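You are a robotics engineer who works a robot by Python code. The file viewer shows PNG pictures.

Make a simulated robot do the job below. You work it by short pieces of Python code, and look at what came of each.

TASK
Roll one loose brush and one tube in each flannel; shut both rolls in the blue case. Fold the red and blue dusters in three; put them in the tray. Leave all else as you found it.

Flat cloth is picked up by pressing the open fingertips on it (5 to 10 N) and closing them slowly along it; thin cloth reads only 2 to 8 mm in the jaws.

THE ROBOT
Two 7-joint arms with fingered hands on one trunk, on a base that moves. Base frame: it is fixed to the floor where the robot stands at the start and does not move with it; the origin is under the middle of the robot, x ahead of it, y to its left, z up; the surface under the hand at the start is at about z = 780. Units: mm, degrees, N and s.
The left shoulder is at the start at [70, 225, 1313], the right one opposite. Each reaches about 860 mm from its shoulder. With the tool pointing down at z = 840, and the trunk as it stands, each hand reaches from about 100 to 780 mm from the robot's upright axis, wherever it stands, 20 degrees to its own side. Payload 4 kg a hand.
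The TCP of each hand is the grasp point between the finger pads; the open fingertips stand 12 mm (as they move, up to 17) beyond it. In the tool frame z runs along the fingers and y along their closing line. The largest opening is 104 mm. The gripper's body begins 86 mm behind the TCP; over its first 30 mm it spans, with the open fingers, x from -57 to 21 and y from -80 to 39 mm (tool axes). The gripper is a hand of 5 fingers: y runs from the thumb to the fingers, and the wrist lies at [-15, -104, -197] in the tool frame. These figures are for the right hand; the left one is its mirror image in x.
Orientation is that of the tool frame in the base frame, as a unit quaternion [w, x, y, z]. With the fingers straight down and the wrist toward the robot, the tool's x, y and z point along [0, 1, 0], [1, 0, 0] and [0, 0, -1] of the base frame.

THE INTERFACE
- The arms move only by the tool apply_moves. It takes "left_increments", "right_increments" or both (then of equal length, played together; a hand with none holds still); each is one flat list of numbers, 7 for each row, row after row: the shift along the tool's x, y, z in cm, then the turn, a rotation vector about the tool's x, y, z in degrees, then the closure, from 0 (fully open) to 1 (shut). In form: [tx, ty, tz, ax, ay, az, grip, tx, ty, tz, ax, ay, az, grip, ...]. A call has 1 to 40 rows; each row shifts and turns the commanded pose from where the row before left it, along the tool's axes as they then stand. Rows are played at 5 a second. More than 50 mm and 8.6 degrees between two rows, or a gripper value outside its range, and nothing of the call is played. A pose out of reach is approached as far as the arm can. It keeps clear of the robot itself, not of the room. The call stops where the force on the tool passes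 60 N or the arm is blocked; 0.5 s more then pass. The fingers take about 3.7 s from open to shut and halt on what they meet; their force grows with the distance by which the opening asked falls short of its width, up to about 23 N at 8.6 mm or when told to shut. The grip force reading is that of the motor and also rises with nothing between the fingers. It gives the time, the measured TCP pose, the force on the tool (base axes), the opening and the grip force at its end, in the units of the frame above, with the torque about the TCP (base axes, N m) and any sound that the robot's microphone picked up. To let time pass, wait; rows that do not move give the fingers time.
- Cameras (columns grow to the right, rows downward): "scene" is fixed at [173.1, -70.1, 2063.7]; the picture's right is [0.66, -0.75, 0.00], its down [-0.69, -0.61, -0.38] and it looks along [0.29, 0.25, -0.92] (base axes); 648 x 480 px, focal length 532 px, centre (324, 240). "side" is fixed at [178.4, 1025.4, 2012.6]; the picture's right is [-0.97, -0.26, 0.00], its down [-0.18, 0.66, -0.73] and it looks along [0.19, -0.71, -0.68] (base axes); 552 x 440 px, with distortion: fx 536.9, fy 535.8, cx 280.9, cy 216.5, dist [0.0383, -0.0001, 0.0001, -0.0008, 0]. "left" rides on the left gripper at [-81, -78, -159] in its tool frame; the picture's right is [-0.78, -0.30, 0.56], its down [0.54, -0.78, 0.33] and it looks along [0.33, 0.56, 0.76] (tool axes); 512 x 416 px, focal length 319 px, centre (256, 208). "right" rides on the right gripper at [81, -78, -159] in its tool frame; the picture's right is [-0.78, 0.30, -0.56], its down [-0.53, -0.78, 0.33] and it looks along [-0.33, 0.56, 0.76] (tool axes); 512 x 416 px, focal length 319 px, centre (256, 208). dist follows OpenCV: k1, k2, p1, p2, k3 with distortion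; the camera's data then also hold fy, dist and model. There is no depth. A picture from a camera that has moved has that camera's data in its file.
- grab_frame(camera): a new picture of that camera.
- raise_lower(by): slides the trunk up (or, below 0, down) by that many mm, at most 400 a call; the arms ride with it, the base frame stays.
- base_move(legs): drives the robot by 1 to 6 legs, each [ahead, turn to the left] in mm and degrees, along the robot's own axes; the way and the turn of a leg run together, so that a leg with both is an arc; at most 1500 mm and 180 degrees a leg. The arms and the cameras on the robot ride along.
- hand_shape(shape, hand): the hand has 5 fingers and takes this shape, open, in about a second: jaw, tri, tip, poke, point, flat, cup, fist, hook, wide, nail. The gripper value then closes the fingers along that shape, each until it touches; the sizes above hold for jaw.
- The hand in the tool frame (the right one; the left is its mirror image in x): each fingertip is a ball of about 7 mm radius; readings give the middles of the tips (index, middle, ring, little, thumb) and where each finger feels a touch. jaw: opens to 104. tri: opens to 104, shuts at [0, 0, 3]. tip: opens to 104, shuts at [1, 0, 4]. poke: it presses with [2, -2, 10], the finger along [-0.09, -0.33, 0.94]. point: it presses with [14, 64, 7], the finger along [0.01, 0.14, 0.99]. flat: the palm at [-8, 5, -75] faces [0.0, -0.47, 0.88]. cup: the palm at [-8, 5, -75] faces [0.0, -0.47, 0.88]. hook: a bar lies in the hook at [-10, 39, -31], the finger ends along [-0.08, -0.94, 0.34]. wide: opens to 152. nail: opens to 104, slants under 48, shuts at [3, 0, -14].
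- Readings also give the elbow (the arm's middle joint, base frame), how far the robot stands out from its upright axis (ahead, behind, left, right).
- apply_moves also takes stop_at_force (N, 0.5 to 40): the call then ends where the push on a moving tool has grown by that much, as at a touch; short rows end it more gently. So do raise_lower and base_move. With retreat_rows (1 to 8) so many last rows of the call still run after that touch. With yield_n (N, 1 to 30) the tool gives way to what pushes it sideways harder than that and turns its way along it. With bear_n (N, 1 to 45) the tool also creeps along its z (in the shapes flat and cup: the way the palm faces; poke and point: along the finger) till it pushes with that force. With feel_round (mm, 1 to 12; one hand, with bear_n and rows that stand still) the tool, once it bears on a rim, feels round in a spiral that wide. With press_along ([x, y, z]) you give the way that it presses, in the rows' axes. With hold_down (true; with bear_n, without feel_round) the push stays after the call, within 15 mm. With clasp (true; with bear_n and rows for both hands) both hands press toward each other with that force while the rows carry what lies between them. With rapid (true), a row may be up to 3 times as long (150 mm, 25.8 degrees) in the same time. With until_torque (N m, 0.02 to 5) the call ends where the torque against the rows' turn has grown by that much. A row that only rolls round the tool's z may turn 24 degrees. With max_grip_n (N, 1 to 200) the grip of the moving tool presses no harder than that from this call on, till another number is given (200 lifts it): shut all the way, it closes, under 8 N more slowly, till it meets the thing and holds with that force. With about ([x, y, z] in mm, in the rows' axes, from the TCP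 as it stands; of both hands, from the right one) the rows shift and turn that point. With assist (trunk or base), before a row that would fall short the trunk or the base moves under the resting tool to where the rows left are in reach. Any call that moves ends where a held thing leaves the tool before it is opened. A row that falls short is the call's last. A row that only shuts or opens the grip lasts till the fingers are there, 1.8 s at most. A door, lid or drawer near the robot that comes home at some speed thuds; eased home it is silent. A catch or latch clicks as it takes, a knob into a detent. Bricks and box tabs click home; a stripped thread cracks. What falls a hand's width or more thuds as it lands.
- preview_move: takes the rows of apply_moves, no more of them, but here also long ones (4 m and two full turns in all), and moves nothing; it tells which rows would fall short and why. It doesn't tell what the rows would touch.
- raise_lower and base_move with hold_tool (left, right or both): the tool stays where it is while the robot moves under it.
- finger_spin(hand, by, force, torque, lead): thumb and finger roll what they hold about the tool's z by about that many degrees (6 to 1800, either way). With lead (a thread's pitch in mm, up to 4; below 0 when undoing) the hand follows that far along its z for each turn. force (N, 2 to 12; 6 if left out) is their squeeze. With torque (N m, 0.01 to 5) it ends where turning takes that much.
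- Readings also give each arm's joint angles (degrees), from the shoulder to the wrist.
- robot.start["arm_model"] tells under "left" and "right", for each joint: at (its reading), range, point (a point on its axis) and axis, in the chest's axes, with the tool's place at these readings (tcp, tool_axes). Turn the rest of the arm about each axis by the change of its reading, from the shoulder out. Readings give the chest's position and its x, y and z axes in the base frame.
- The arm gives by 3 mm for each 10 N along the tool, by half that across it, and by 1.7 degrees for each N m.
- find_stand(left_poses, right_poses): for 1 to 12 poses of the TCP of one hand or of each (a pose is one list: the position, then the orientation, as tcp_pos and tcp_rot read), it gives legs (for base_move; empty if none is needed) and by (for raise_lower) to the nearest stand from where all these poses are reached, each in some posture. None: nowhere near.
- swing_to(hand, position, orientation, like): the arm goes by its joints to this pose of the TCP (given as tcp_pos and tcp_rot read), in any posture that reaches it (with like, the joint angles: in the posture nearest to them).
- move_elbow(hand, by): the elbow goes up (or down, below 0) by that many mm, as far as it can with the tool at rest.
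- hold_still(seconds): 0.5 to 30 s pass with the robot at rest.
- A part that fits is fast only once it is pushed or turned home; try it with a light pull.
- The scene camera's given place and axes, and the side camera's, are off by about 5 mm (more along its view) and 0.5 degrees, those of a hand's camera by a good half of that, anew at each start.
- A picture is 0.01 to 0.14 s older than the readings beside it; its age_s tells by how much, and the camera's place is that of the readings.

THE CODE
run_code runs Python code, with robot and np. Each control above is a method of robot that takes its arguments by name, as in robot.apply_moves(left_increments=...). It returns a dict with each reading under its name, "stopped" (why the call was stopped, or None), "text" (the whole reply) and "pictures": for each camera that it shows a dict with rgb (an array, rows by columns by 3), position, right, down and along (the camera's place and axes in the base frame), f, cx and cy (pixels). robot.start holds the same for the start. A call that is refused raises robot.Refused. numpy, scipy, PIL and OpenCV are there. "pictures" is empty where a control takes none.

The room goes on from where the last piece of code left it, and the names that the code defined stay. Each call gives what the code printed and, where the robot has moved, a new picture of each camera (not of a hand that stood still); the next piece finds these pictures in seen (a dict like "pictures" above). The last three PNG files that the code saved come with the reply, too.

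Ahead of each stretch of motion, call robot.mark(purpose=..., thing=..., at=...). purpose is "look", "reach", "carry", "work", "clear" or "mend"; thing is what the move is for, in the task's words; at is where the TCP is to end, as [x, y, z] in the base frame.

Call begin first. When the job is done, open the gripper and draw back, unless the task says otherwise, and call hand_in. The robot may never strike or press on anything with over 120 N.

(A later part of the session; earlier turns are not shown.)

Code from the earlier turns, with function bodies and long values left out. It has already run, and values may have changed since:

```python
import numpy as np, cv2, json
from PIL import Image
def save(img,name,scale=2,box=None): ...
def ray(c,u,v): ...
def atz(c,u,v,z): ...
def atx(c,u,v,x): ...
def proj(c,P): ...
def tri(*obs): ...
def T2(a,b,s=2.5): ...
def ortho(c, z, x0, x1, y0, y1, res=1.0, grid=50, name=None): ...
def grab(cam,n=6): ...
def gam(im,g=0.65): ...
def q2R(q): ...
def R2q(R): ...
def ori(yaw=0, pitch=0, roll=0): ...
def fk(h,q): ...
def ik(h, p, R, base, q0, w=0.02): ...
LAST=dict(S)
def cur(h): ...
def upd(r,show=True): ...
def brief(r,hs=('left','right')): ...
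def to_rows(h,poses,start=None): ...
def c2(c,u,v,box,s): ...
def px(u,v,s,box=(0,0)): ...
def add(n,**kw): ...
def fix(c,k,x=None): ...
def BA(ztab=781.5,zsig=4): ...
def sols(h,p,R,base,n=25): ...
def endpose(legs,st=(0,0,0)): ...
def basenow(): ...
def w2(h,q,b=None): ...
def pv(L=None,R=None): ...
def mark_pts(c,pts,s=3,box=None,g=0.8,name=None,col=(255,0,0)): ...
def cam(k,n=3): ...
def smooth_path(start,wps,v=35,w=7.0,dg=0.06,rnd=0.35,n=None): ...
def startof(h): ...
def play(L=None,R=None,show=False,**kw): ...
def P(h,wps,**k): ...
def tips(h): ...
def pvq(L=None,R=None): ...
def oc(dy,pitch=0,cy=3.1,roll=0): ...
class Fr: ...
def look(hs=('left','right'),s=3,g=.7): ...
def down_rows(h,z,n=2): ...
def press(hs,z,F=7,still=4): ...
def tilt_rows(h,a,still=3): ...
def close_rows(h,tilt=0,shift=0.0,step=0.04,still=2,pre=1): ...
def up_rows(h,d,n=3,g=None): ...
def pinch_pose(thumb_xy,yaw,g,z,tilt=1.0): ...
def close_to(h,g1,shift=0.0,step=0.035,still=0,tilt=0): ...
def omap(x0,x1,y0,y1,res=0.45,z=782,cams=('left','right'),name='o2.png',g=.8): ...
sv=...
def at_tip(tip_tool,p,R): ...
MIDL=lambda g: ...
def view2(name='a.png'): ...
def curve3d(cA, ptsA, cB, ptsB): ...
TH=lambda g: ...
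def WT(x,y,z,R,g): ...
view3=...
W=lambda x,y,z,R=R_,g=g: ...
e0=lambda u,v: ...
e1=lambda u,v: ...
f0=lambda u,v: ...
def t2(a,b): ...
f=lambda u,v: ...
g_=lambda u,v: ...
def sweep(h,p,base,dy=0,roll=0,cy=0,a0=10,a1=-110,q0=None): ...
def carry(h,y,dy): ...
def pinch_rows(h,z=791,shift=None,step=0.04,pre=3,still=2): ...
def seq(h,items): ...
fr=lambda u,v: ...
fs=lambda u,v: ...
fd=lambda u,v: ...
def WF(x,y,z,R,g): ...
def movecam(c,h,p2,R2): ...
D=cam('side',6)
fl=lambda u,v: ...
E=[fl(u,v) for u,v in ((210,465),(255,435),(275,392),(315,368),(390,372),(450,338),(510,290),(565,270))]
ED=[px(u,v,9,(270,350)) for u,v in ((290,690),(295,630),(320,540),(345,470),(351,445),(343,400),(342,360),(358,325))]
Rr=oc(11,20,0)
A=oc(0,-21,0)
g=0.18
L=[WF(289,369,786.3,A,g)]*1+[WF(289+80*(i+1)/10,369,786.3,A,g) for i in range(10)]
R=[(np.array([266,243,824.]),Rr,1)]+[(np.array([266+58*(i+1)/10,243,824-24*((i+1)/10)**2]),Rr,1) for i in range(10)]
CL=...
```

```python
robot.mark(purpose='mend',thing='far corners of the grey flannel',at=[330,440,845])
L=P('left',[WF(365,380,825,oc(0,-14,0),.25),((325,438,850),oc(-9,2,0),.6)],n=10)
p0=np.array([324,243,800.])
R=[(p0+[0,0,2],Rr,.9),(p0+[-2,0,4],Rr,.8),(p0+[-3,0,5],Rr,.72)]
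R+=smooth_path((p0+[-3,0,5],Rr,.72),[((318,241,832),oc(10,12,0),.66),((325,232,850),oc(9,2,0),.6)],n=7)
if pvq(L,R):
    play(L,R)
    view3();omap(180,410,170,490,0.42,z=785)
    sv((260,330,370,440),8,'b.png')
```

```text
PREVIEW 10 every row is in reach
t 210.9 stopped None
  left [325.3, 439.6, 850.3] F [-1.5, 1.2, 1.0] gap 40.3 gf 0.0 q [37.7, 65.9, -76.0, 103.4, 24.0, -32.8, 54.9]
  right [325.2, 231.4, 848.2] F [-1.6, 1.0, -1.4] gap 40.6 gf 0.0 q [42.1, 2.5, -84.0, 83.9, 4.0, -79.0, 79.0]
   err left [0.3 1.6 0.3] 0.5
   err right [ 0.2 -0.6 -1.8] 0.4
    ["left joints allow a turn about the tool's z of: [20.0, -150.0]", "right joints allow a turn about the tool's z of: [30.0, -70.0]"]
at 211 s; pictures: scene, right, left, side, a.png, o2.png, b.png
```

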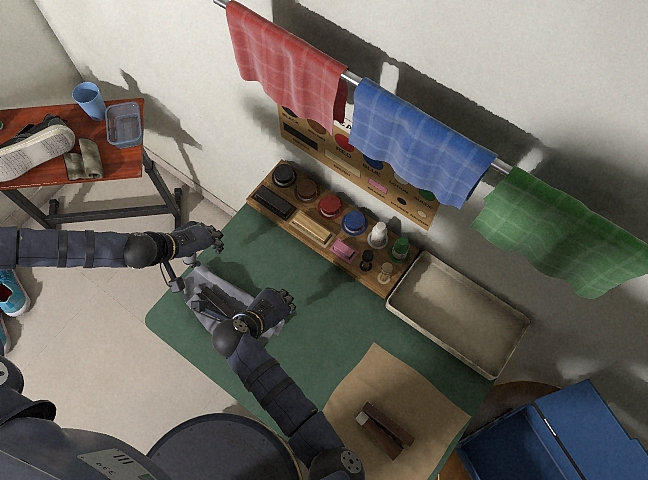

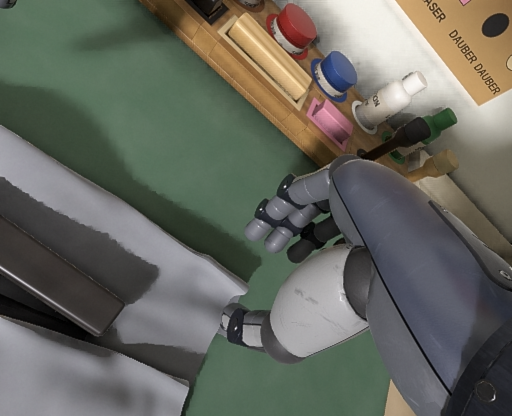

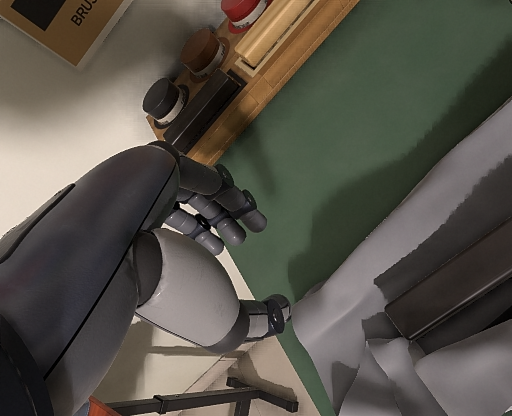

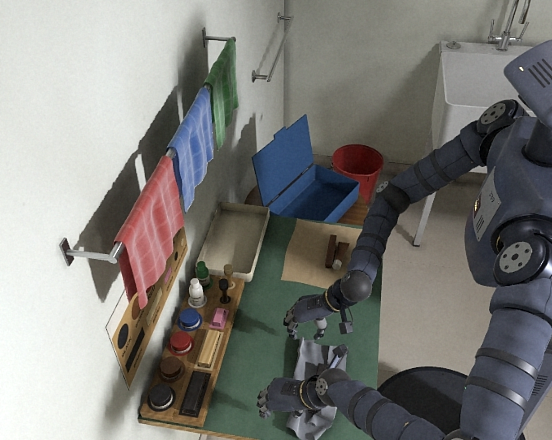

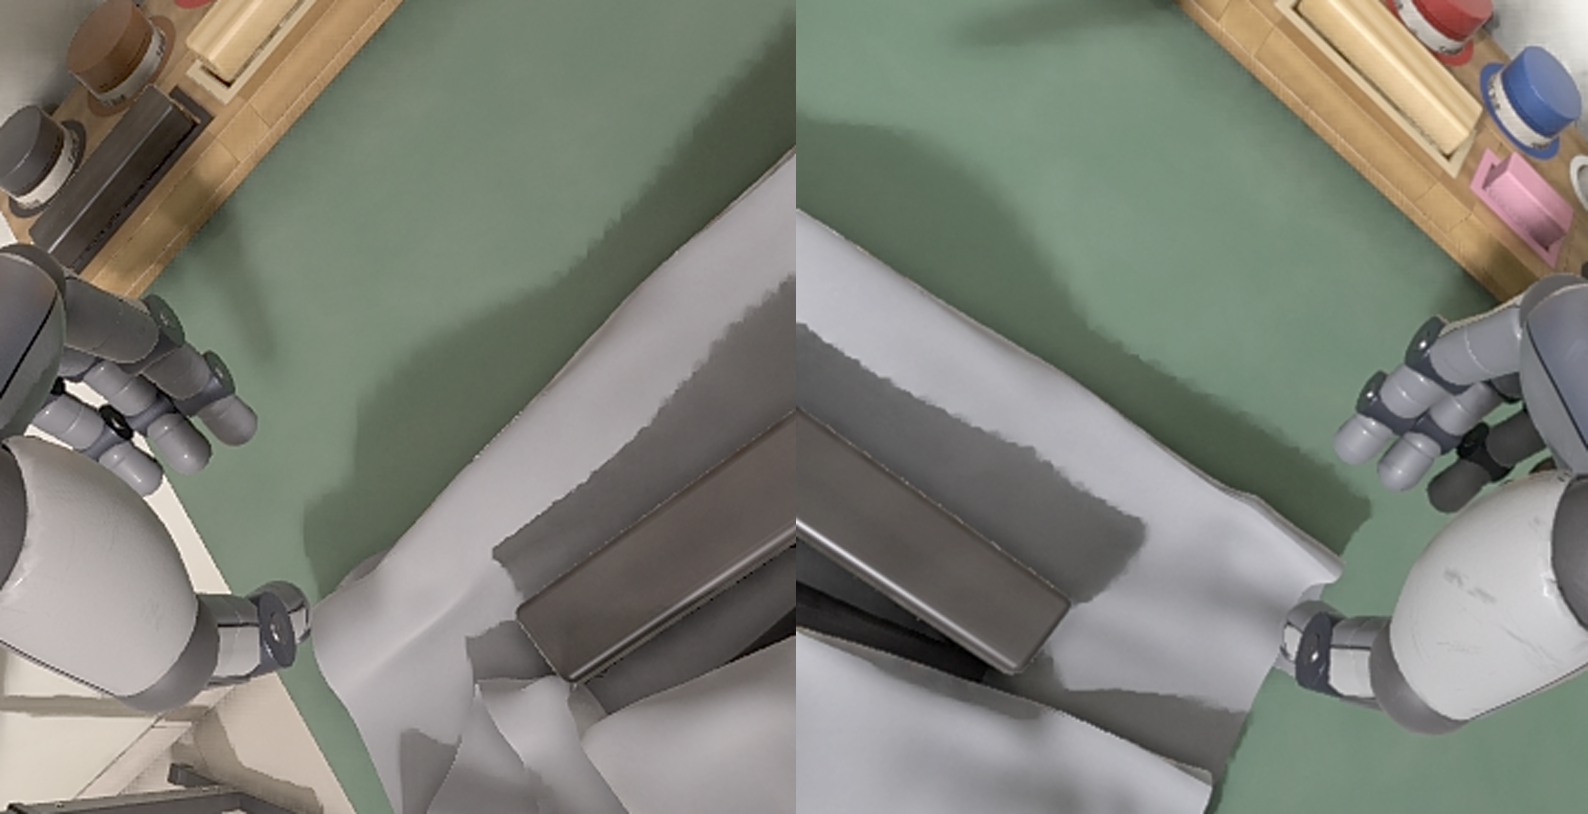

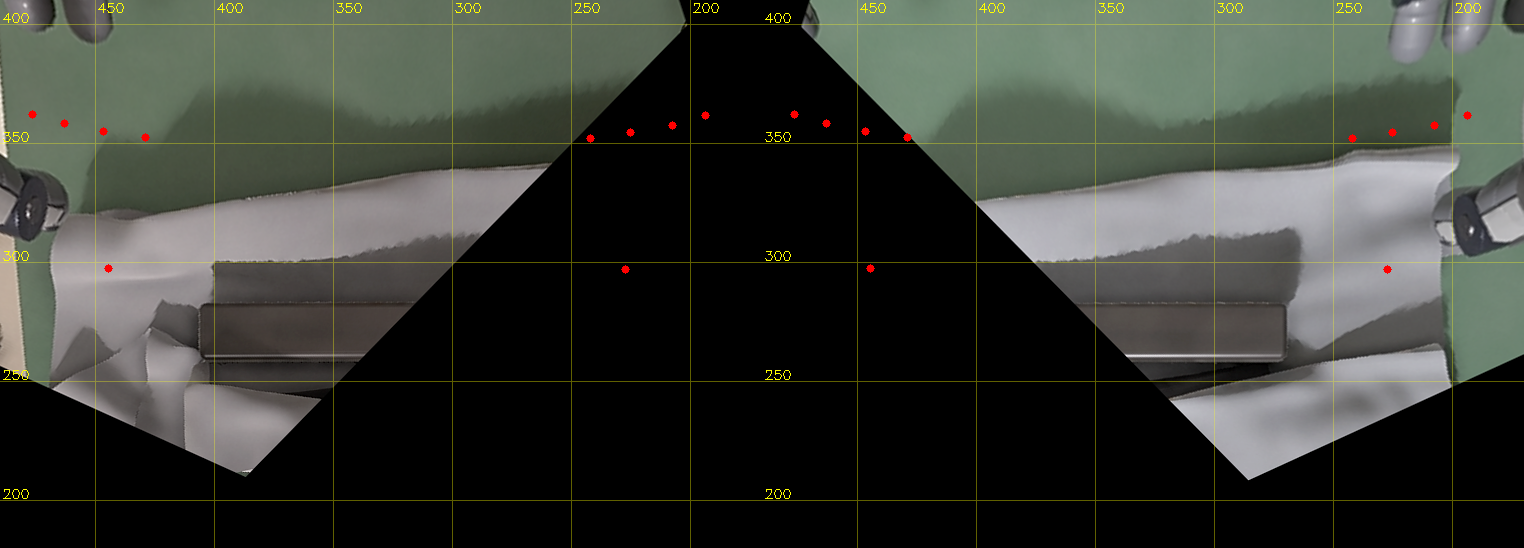

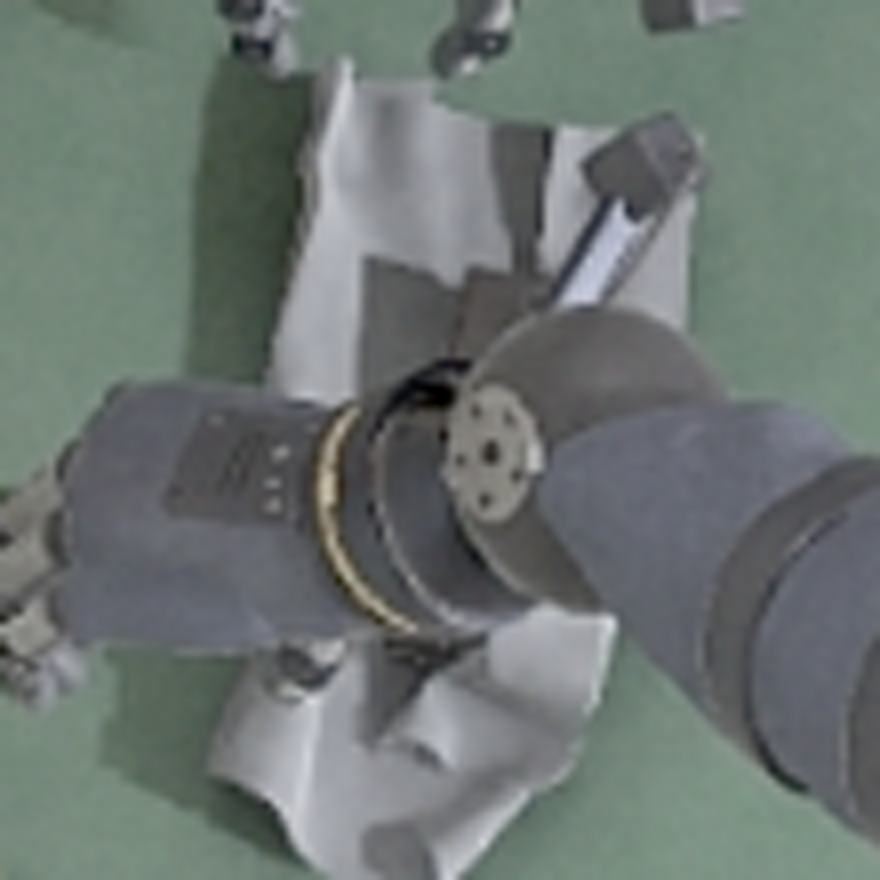

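```python
robot.mark(purpose='reach',thing='near edge of the grey flannel',at=[205,415,845])
L=P('left',[((260,430,862),oc(-10,12,0),.6),((208,420,848),oc(-10,20,0),.6)])
R=P('right',[((260,228,862),oc(10,12,0),.6),((208,224,848),oc(10,20,0),.6)])
if pvq(L,R):
    play(L,R)
    CL=cam('left',3);CR=cam('right',3);S=cam('scene',5)
    save(gam(CL['rgb'],.6),'a.png',5,(230,30,512,330))
    save(gam(CR['rgb'],.7),'b.png',5,(0,30,282,330))
    save(gam(S['rgb'],.7),'c.png',10,(170,255,290,375))
```

```text
PREVIEW 5 every row is in reach
t 212.4 stopped None
  left [208.8, 420.9, 848.8] F [-0.2, 1.3, -1.5] gap 40.9 gf 0.0 q [0.5, 74.2, -63.7, 118.4, -48.6, -39.8, 107.8]
  right [208.3, 224.1, 846.9] F [-0.7, 0.8, 2.7] gap 40.6 gf 0.1 q [32.1, 2.5, -101.6, 96.1, -25.2, -95.6, 93.1]
   err left [0.8 0.9 0.8] 0.7
   err right [ 0.3  0.1 -1.1] 0.2
    ["left joints allow a turn about the tool's z of: [40.0, -160.0]", "right joints allow a turn about the tool's z of: [30.0, -120.0]"]
at 212 s; pictures: scene, right, left, side, a.png, b.png, c.png
```

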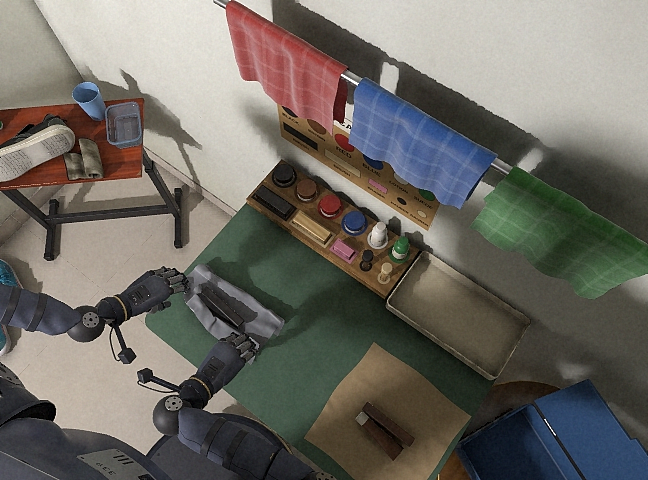

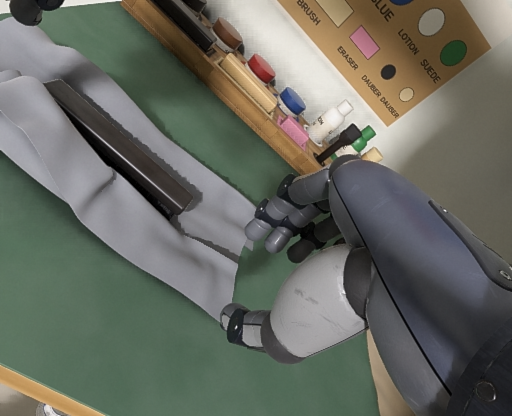

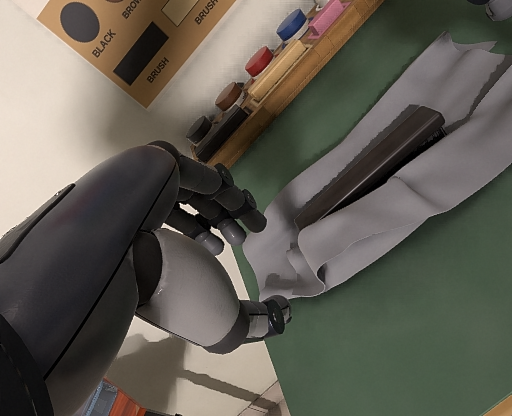

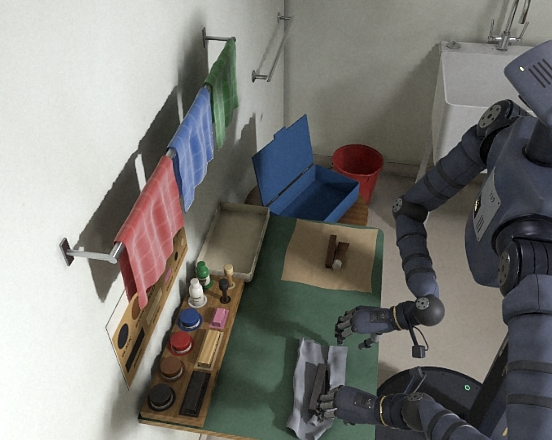

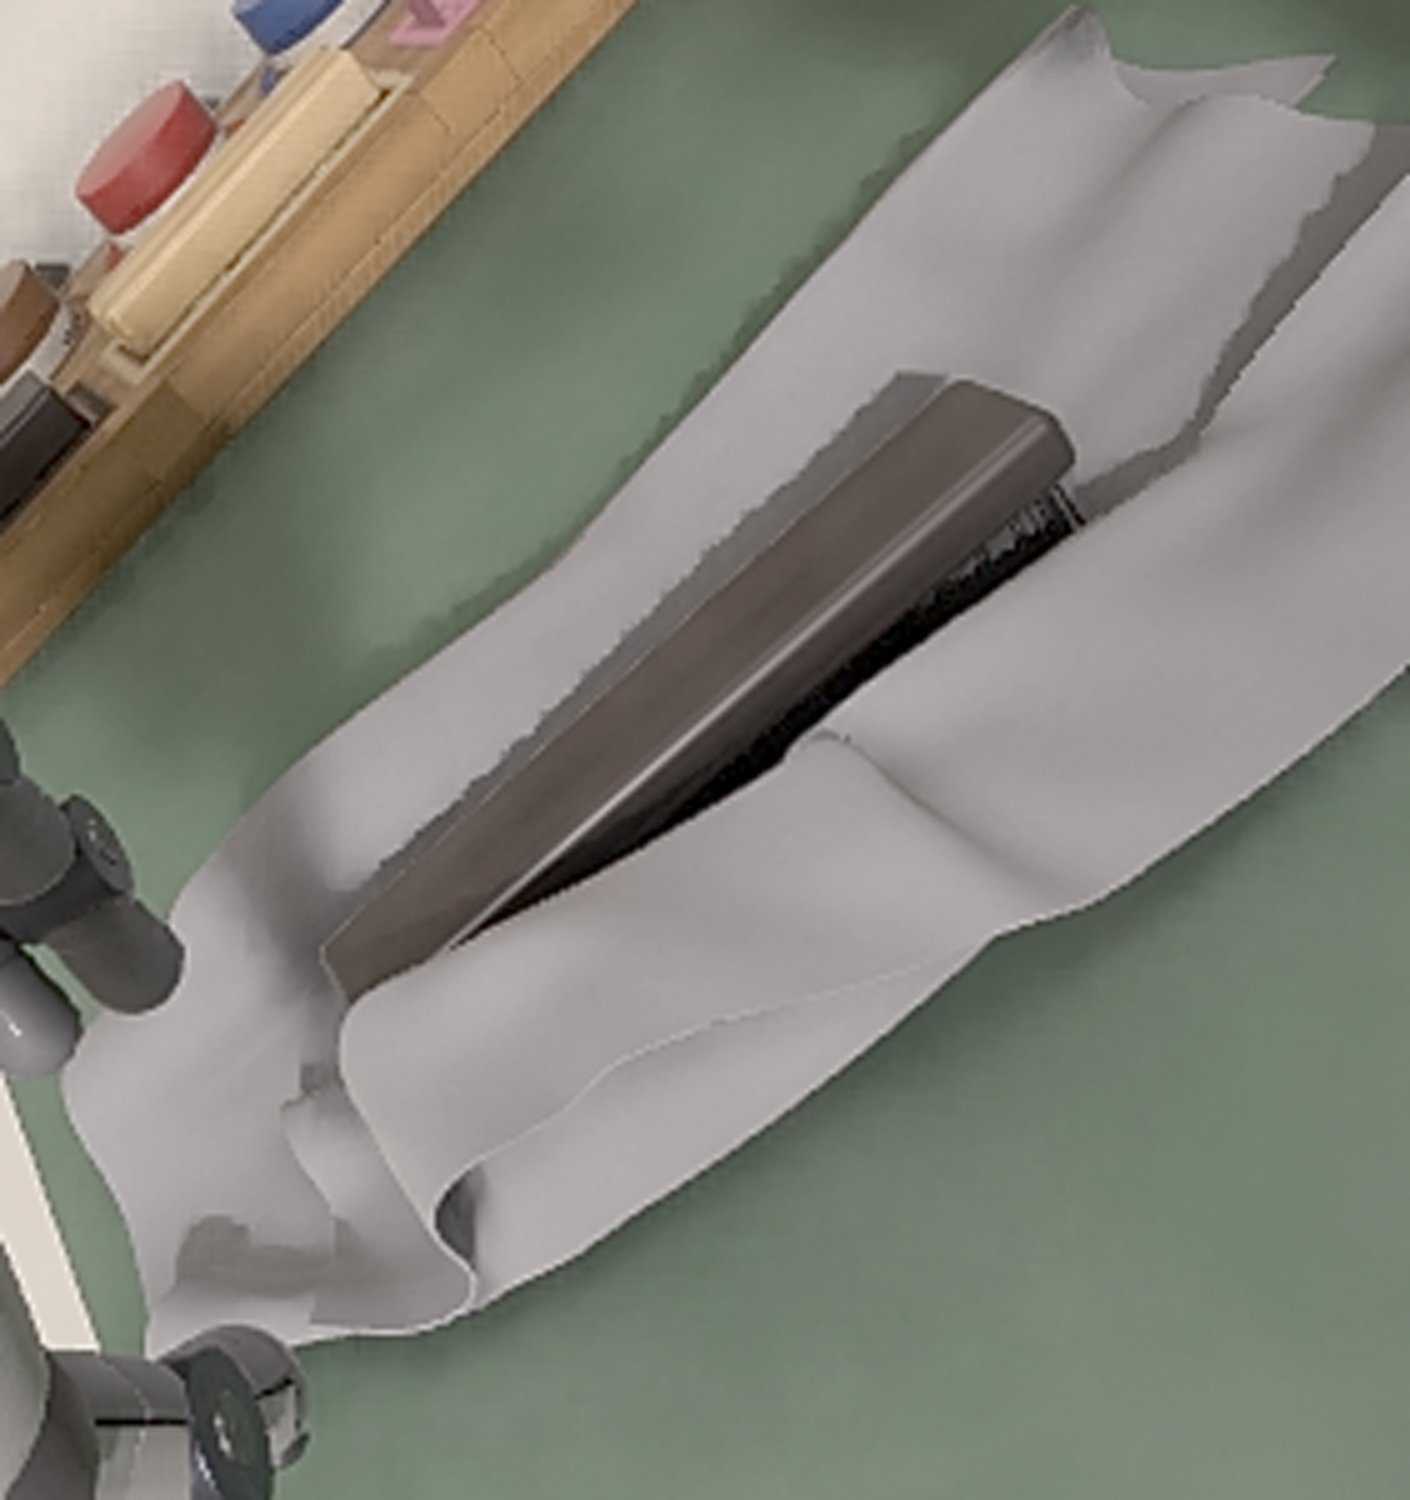

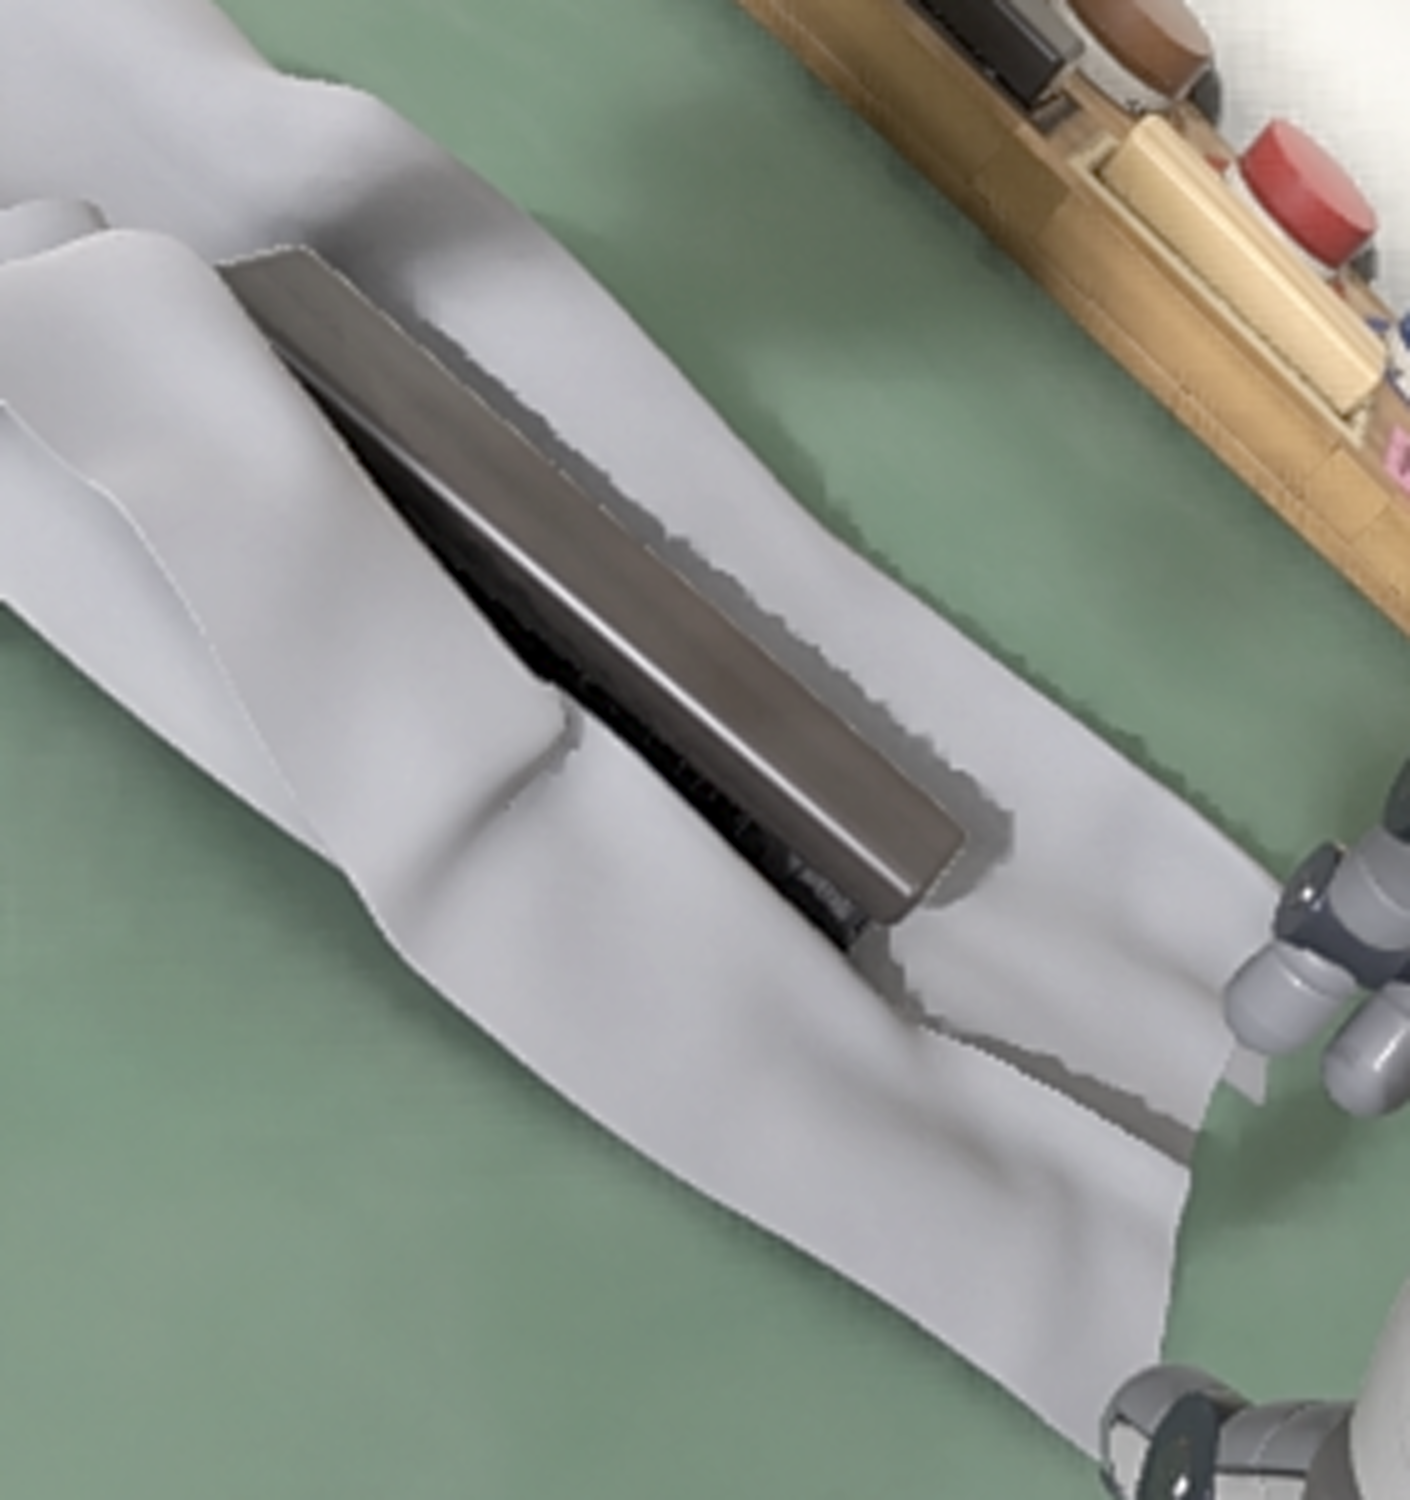

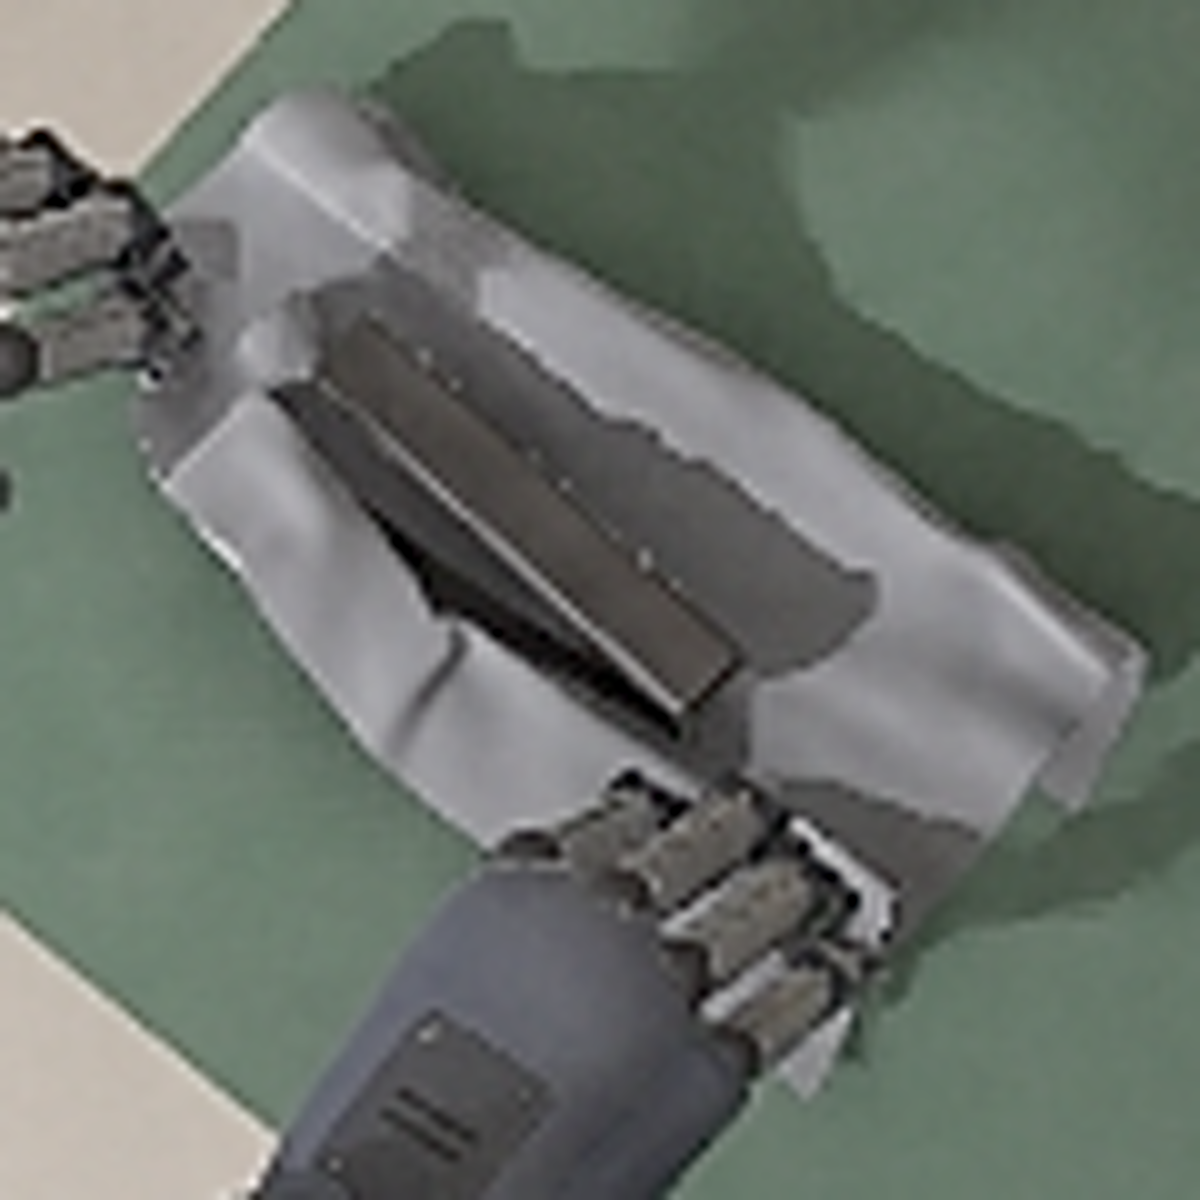

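```python
fl=lambda u,v:(CL,*px(u,v,5,(230,30)));fr=lambda u,v:(CR,*px(u,v,5,(0,30)));fs=lambda u,v:(S,*px(u,v,10,(170,255)))
print('crease left',tri(fl(345,1025),fs(265,392)),tri(fl(345,1025),fr(110,232),fs(265,392)))
print('curl top',tri(fl(437,1215),fs(160,482)))
print('curl near',tri(fl(473,1290),fs(150,470)))
print('edge kink',tri(fl(620,1062),fr(100,485)))
print('edge mid',tri(fl(995,938),fr(345,870)))
print('crease mid',tri(fl(830,732),fr(575,702),fs(455,630)))
ER=[fr(u,v)[1:] for u,v in ((410,962),(600,1120),(700,1190),(900,1315),(1095,1460))]
EL=[fl(u,v)[1:] for u,v in ((1000,935),(1100,900),(1200,835),(1300,760),(1410,665))]
for z in (785,795,805): print(z,'R',[atz(CR,*e,z)[:2].round(0).tolist() for e in ER],'corner S',atz(S,*fs(808,1098)[1:],z)[:2].round(0), 'L corner',atz(CL,*fl(310,1322)[1:],z)[:2].round(0))
print('crease right',tri(fr(1190,1168),fs(893,935)))
print('far corner',tri(fl(1335,57),fr(1263,1103),fs(1078,810)),'far fold r',tri(fl(1078,5),fs(1143,655)))
```

```text
crease left (array([249.8, 403.2, 812.1]), [0.7, 0.7]) (array([249.3, 404.5, 810.1]), [2.3, 2.6, 0.7])
curl top (array([218. , 408.3, 803. ]), [1.6, 1.6])
curl near (array([218.9, 416.4, 786.5]), [3.7, 3.7])
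edge kink (array([208.2, 372.9, 814. ]), [0.4, 0.4])
edge mid (array([207.9, 329.8, 789. ]), [0.2, 0.2])
crease mid (array([238.7, 326.8, 806.3]), [2.4, 1.0, 2.7])
785 R [[206.0, 317.0], [205.0, 286.0], [206.0, 270.0], [210.0, 238.0], [211.0, 201.0]] corner S [218. 194.] L corner [233. 439.]
795 R [[199.0, 315.0], [197.0, 286.0], [198.0, 271.0], [202.0, 241.0], [203.0, 206.0]] corner S [217. 192.] L corner [224. 434.]
805 R [[191.0, 314.0], [190.0, 287.0], [191.0, 273.0], [194.0, 243.0], [195.0, 211.0]] corner S [217. 190.] L corner [215. 430.]
crease right (array([259. , 206.3, 795. ]), [3.1, 3.1])
far corner (array([307.8, 192.8, 780. ]), [1.1, 1.4, 2.3]) far fold r (array([343.8, 203.8, 797.5]), [1.4, 1.4])
at 212 s; pictures: none, as the robot has not moved
```

```python
ES=[fs(u,v)[1:] for u,v in ((160,482),(200,525),(240,570),(290,660),(335,715),(380,762),(490,845))]
EL=[fl(u,v)[1:] for u,v in ((445,1195),(480,1162),(560,1112),(620,1062),(730,1018),(860,982),(995,938),(1100,900),(1200,835))]
for r_ in curve3d(CL,EL,S,ES): print(r_)
print('fold',[atz(CL,*fl(u,v)[1:],784)[:2].round(0).tolist() for u,v in ((300,1340),(470,1312),(580,1255),(700,1175),(850,1060),(980,948))])
```

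```text
(array([217.8, 403.8, 804.7]), [0.0, 0.0])
(array([217.3, 396.9, 805.8]), [0.1, 0.1])
(array([216.4, 384.4, 804.5]), [0.0, 0.0])
(array([214.6, 373.8, 806.6]), [0.0, 0.0])
(array([210.4, 359.9, 804.8]), [0.1, 0.1])
(array([207.6, 345.4, 798.2]), [0.0, 0.0])
(array([206.5, 330.1, 790.5]), [0.1, 0.1])
(array([207.5, 317.4, 782.5]), [0.0, 0.0])
(array([209.2, 303.1, 778.3]), [0.0, 0.0])
fold [[233.0, 442.0], [217.0, 415.0], [213.0, 397.0], [211.0, 377.0], [211.0, 353.0], [212.0, 331.0]]
at 212 s; pictures: none, as the robot has not moved
```

```python
Rl=oc(-15,28,0)
robot.mark(purpose='reach',thing='near edge of the grey flannel',at=[222,360,814])
L=P('left',[WT(182,385,815,oc(-14,26,0),.6),WT(195,366,792,Rl,.6)],n=7)
L+=[WT(203,364,790.5,Rl,.6),WT(210,363,790.5,Rl,.6),WT(215,362,791.5,Rl,.6),WT(217,362,797,Rl,.62),WT(218,362,804,Rl,.66)]
R=P('right',[((205,195,845),oc(25,24,0),.6)],n=6)
if pvq(L,R):
    play(L,R,stop_at_force=8)
    print(tips('left'))
    CL=cam('left',2);CR=cam('right',2)
    a=mark_pts(CL,[],3.2,(180,130,440,400),.6);b=mark_pts(CR,[],3.2,(0,30,280,300),.7)
    Image.fromarray(np.hstack([a,b])).save('a.png')
```

```text
PREVIEW 12 every row is in reach
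t 217.1 stopped None
  left [239.2, 356.8, 818.0] F [0.3, 0.8, 0.2] gap 35.1 gf 0.1 q [1.2, 59.4, -63.9, 109.8, -60.0, -40.3, 103.5]
  right [204.9, 194.9, 843.9] F [-2.3, 1.8, 1.7] gap 40.6 gf 0.1 q [37.0, 9.9, -108.7, 103.2, -26.9, -89.4, 87.0]
   err left [ 0.7  1.4 -0.3] 0.4
   err right [-0.1 -0.1 -1.1] 0.5
    ["left joints allow a turn about the tool's z of: [280.0, -200.0]", "right joints allow a turn about the tool's z of: [60.0, -110.0]"]
[[259.7 345.  824.6]
 [264.4 360.5 828.6]
 [265.6 378.4 830.9]
 [264.7 391.8 845.8]
 [221.1 363.6 804.7]]
at 217 s; pictures: scene, right, left, side, a.png
```

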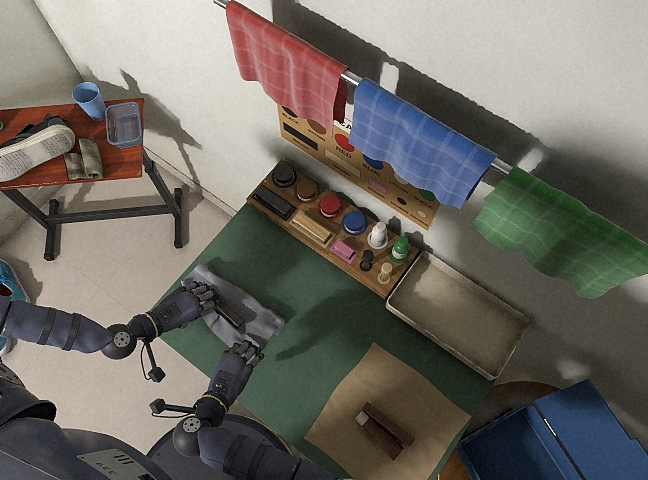

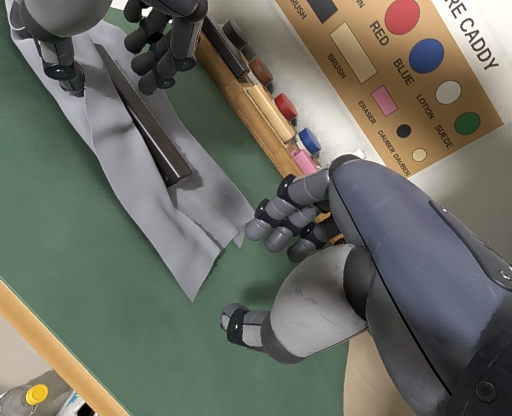

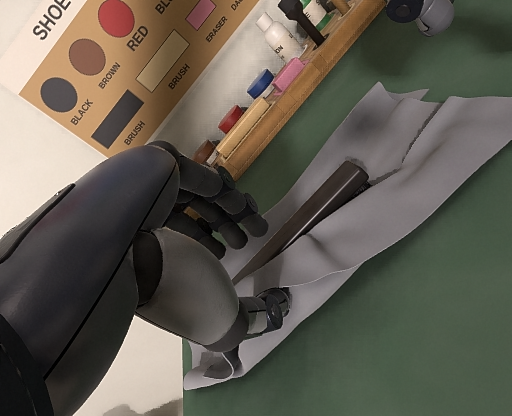

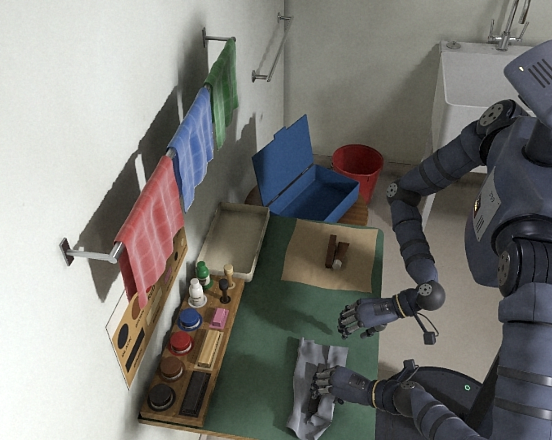

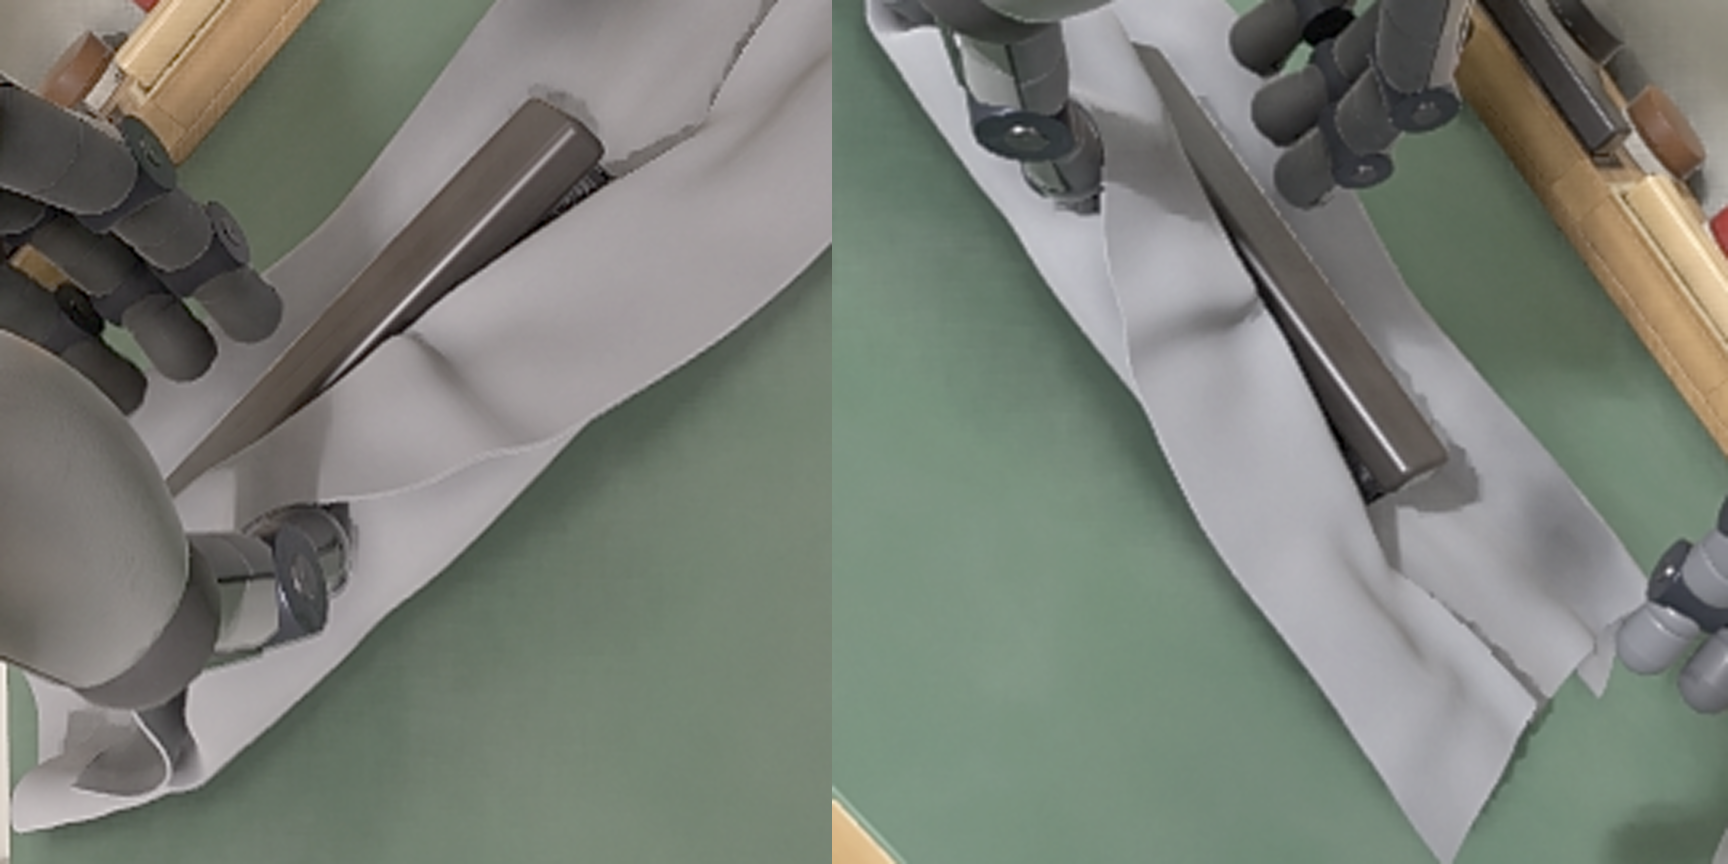

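```python
fl=lambda u,v:px(u,v,3.2,(180,130));fr=lambda u,v:px(u-832,v,3.2,(0,30))
EL=[fl(u,v) for u,v in ((330,502),(370,496),(410,487),(450,470),(490,455),(550,440))]
ER=[fr(u,v) for u,v in ((1100,130),(1103,180),(1105,230),(1113,280),(1126,320),(1132,370),(1142,402))]
for r_ in curve3d(CL,EL,CR,ER): print(r_)
print(tri((CL,*fl(410,335)),(CR,*fr(1258,292))))
print(LAST.get('left_touch'))
save(gam(CR['rgb'],.7),'a.png',10,(30,40,130,140))
```

```text
(array([229. , 356.3, 802.2]), [0.0, 0.0])
(array([227.6, 350.4, 798. ]), [0.0, 0.0])
(array([228.6, 344.8, 792.2]), [0.0, 0.0])
(array([225.7, 336.8, 791. ]), [0.0, 0.0])
(array([224.6, 329.8, 788. ]), [0.0, 0.0])
(array([226.8, 321. , 779. ]), [0.0, 0.0])
(array([247.2, 325.6, 805.4]), [1.6, 1.6])
[[-9.6, 14.0, 10.8], None, None, None, None]
at 217 s; pictures: a.png
```

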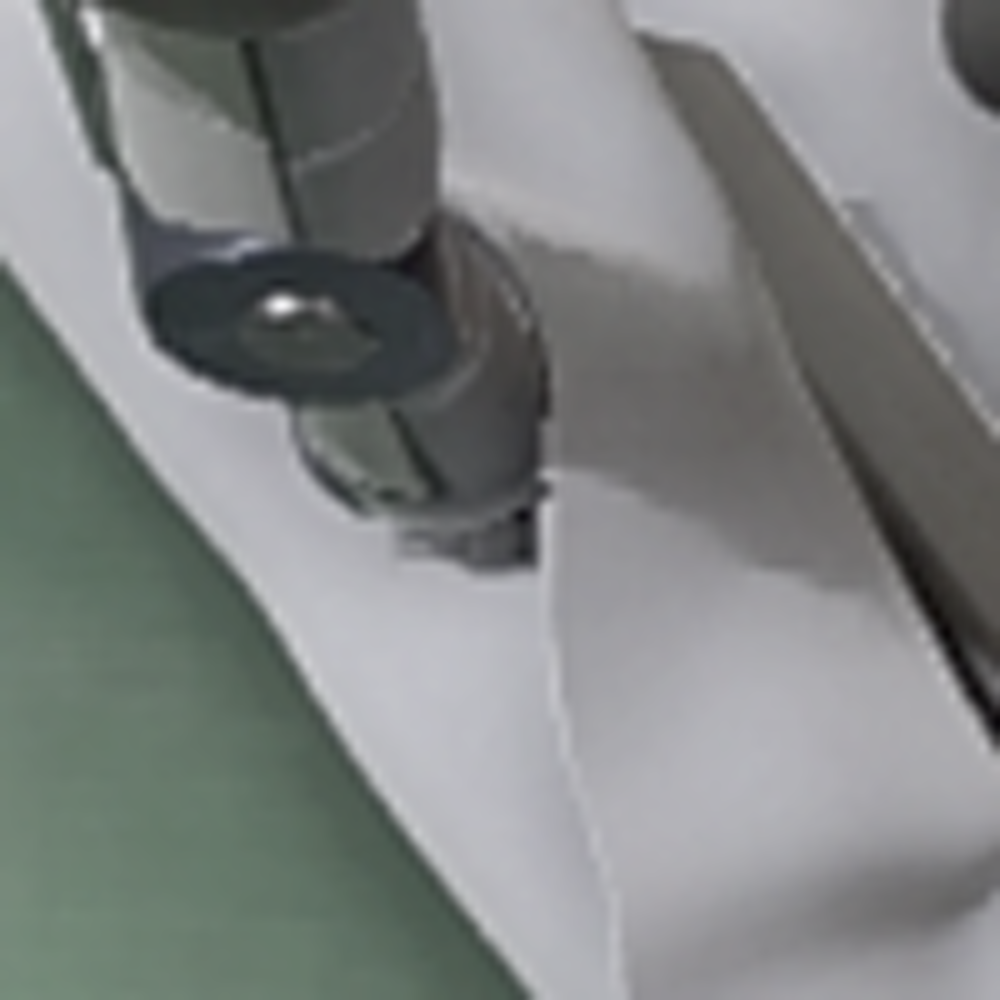

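```python
robot.mark(purpose='work',thing='pinch the near edge of the grey flannel',at=[226,362,826])
L=[WT(219,362,804,oc(-15,25,0),.69),WT(219,362,804,oc(-15,22,0),.72),WT(219,362,804,oc(-15,19,0),.76),WT(219,362,804,oc(-15,18,0),.80),WT(219,362,804,oc(-15,18,0),.84),WT(219,362,804,oc(-15,18,0),.88),WT(219,362,804.5,oc(-15,18,0),.92),WT(219,362,805,oc(-15,18,0),.96),WT(219,362,806,oc(-15,18,0),1)]
L+=[L[-1]]*3
r=play(L)
if LAST['left_gripper_force']>12:
    play(P('left',[WT(214,362,830,oc(-15,22,0),1)],n=5))
CL=cam('left',2);CR=cam('right',2)
a=mark_pts(CL,[],3.2,(180,130,440,400),.6);b=mark_pts(CR,[],3.2,(0,30,280,300),.7)
Image.fromarray(np.hstack([a,b])).save('a.png')
```

```text
t 220.2 stopped None
  left [225.8, 360.9, 811.7] F [0.8, 1.9, 2.9] gap 3.8 gf 23.5 q [5.4, 62.3, -66.2, 113.3, -40.4, -38.1, 91.5]
   err left [0.4 1.  0.5] 0.6
    ['left_mean force: [0.83, 2.04, 2.3]', 'right_mean force: [-2.37, 1.71, 1.68]', "left joints allow a turn about the tool's z of: [290.0, -170.0]"]
t 221.7 stopped None
  left [220.9, 361.1, 835.8] F [-2.5, 0.4, -0.7] gap 0.9 gf 22.6 q [3.7, 65.1, -66.2, 117.5, -46.4, -40.9, 95.8]
   err left [0.9 1.2 0.1] 0.3
    ["left joints allow a turn about the tool's z of: [280.0, -170.0]"]
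at 222 s; pictures: scene, left, side, a.png
```

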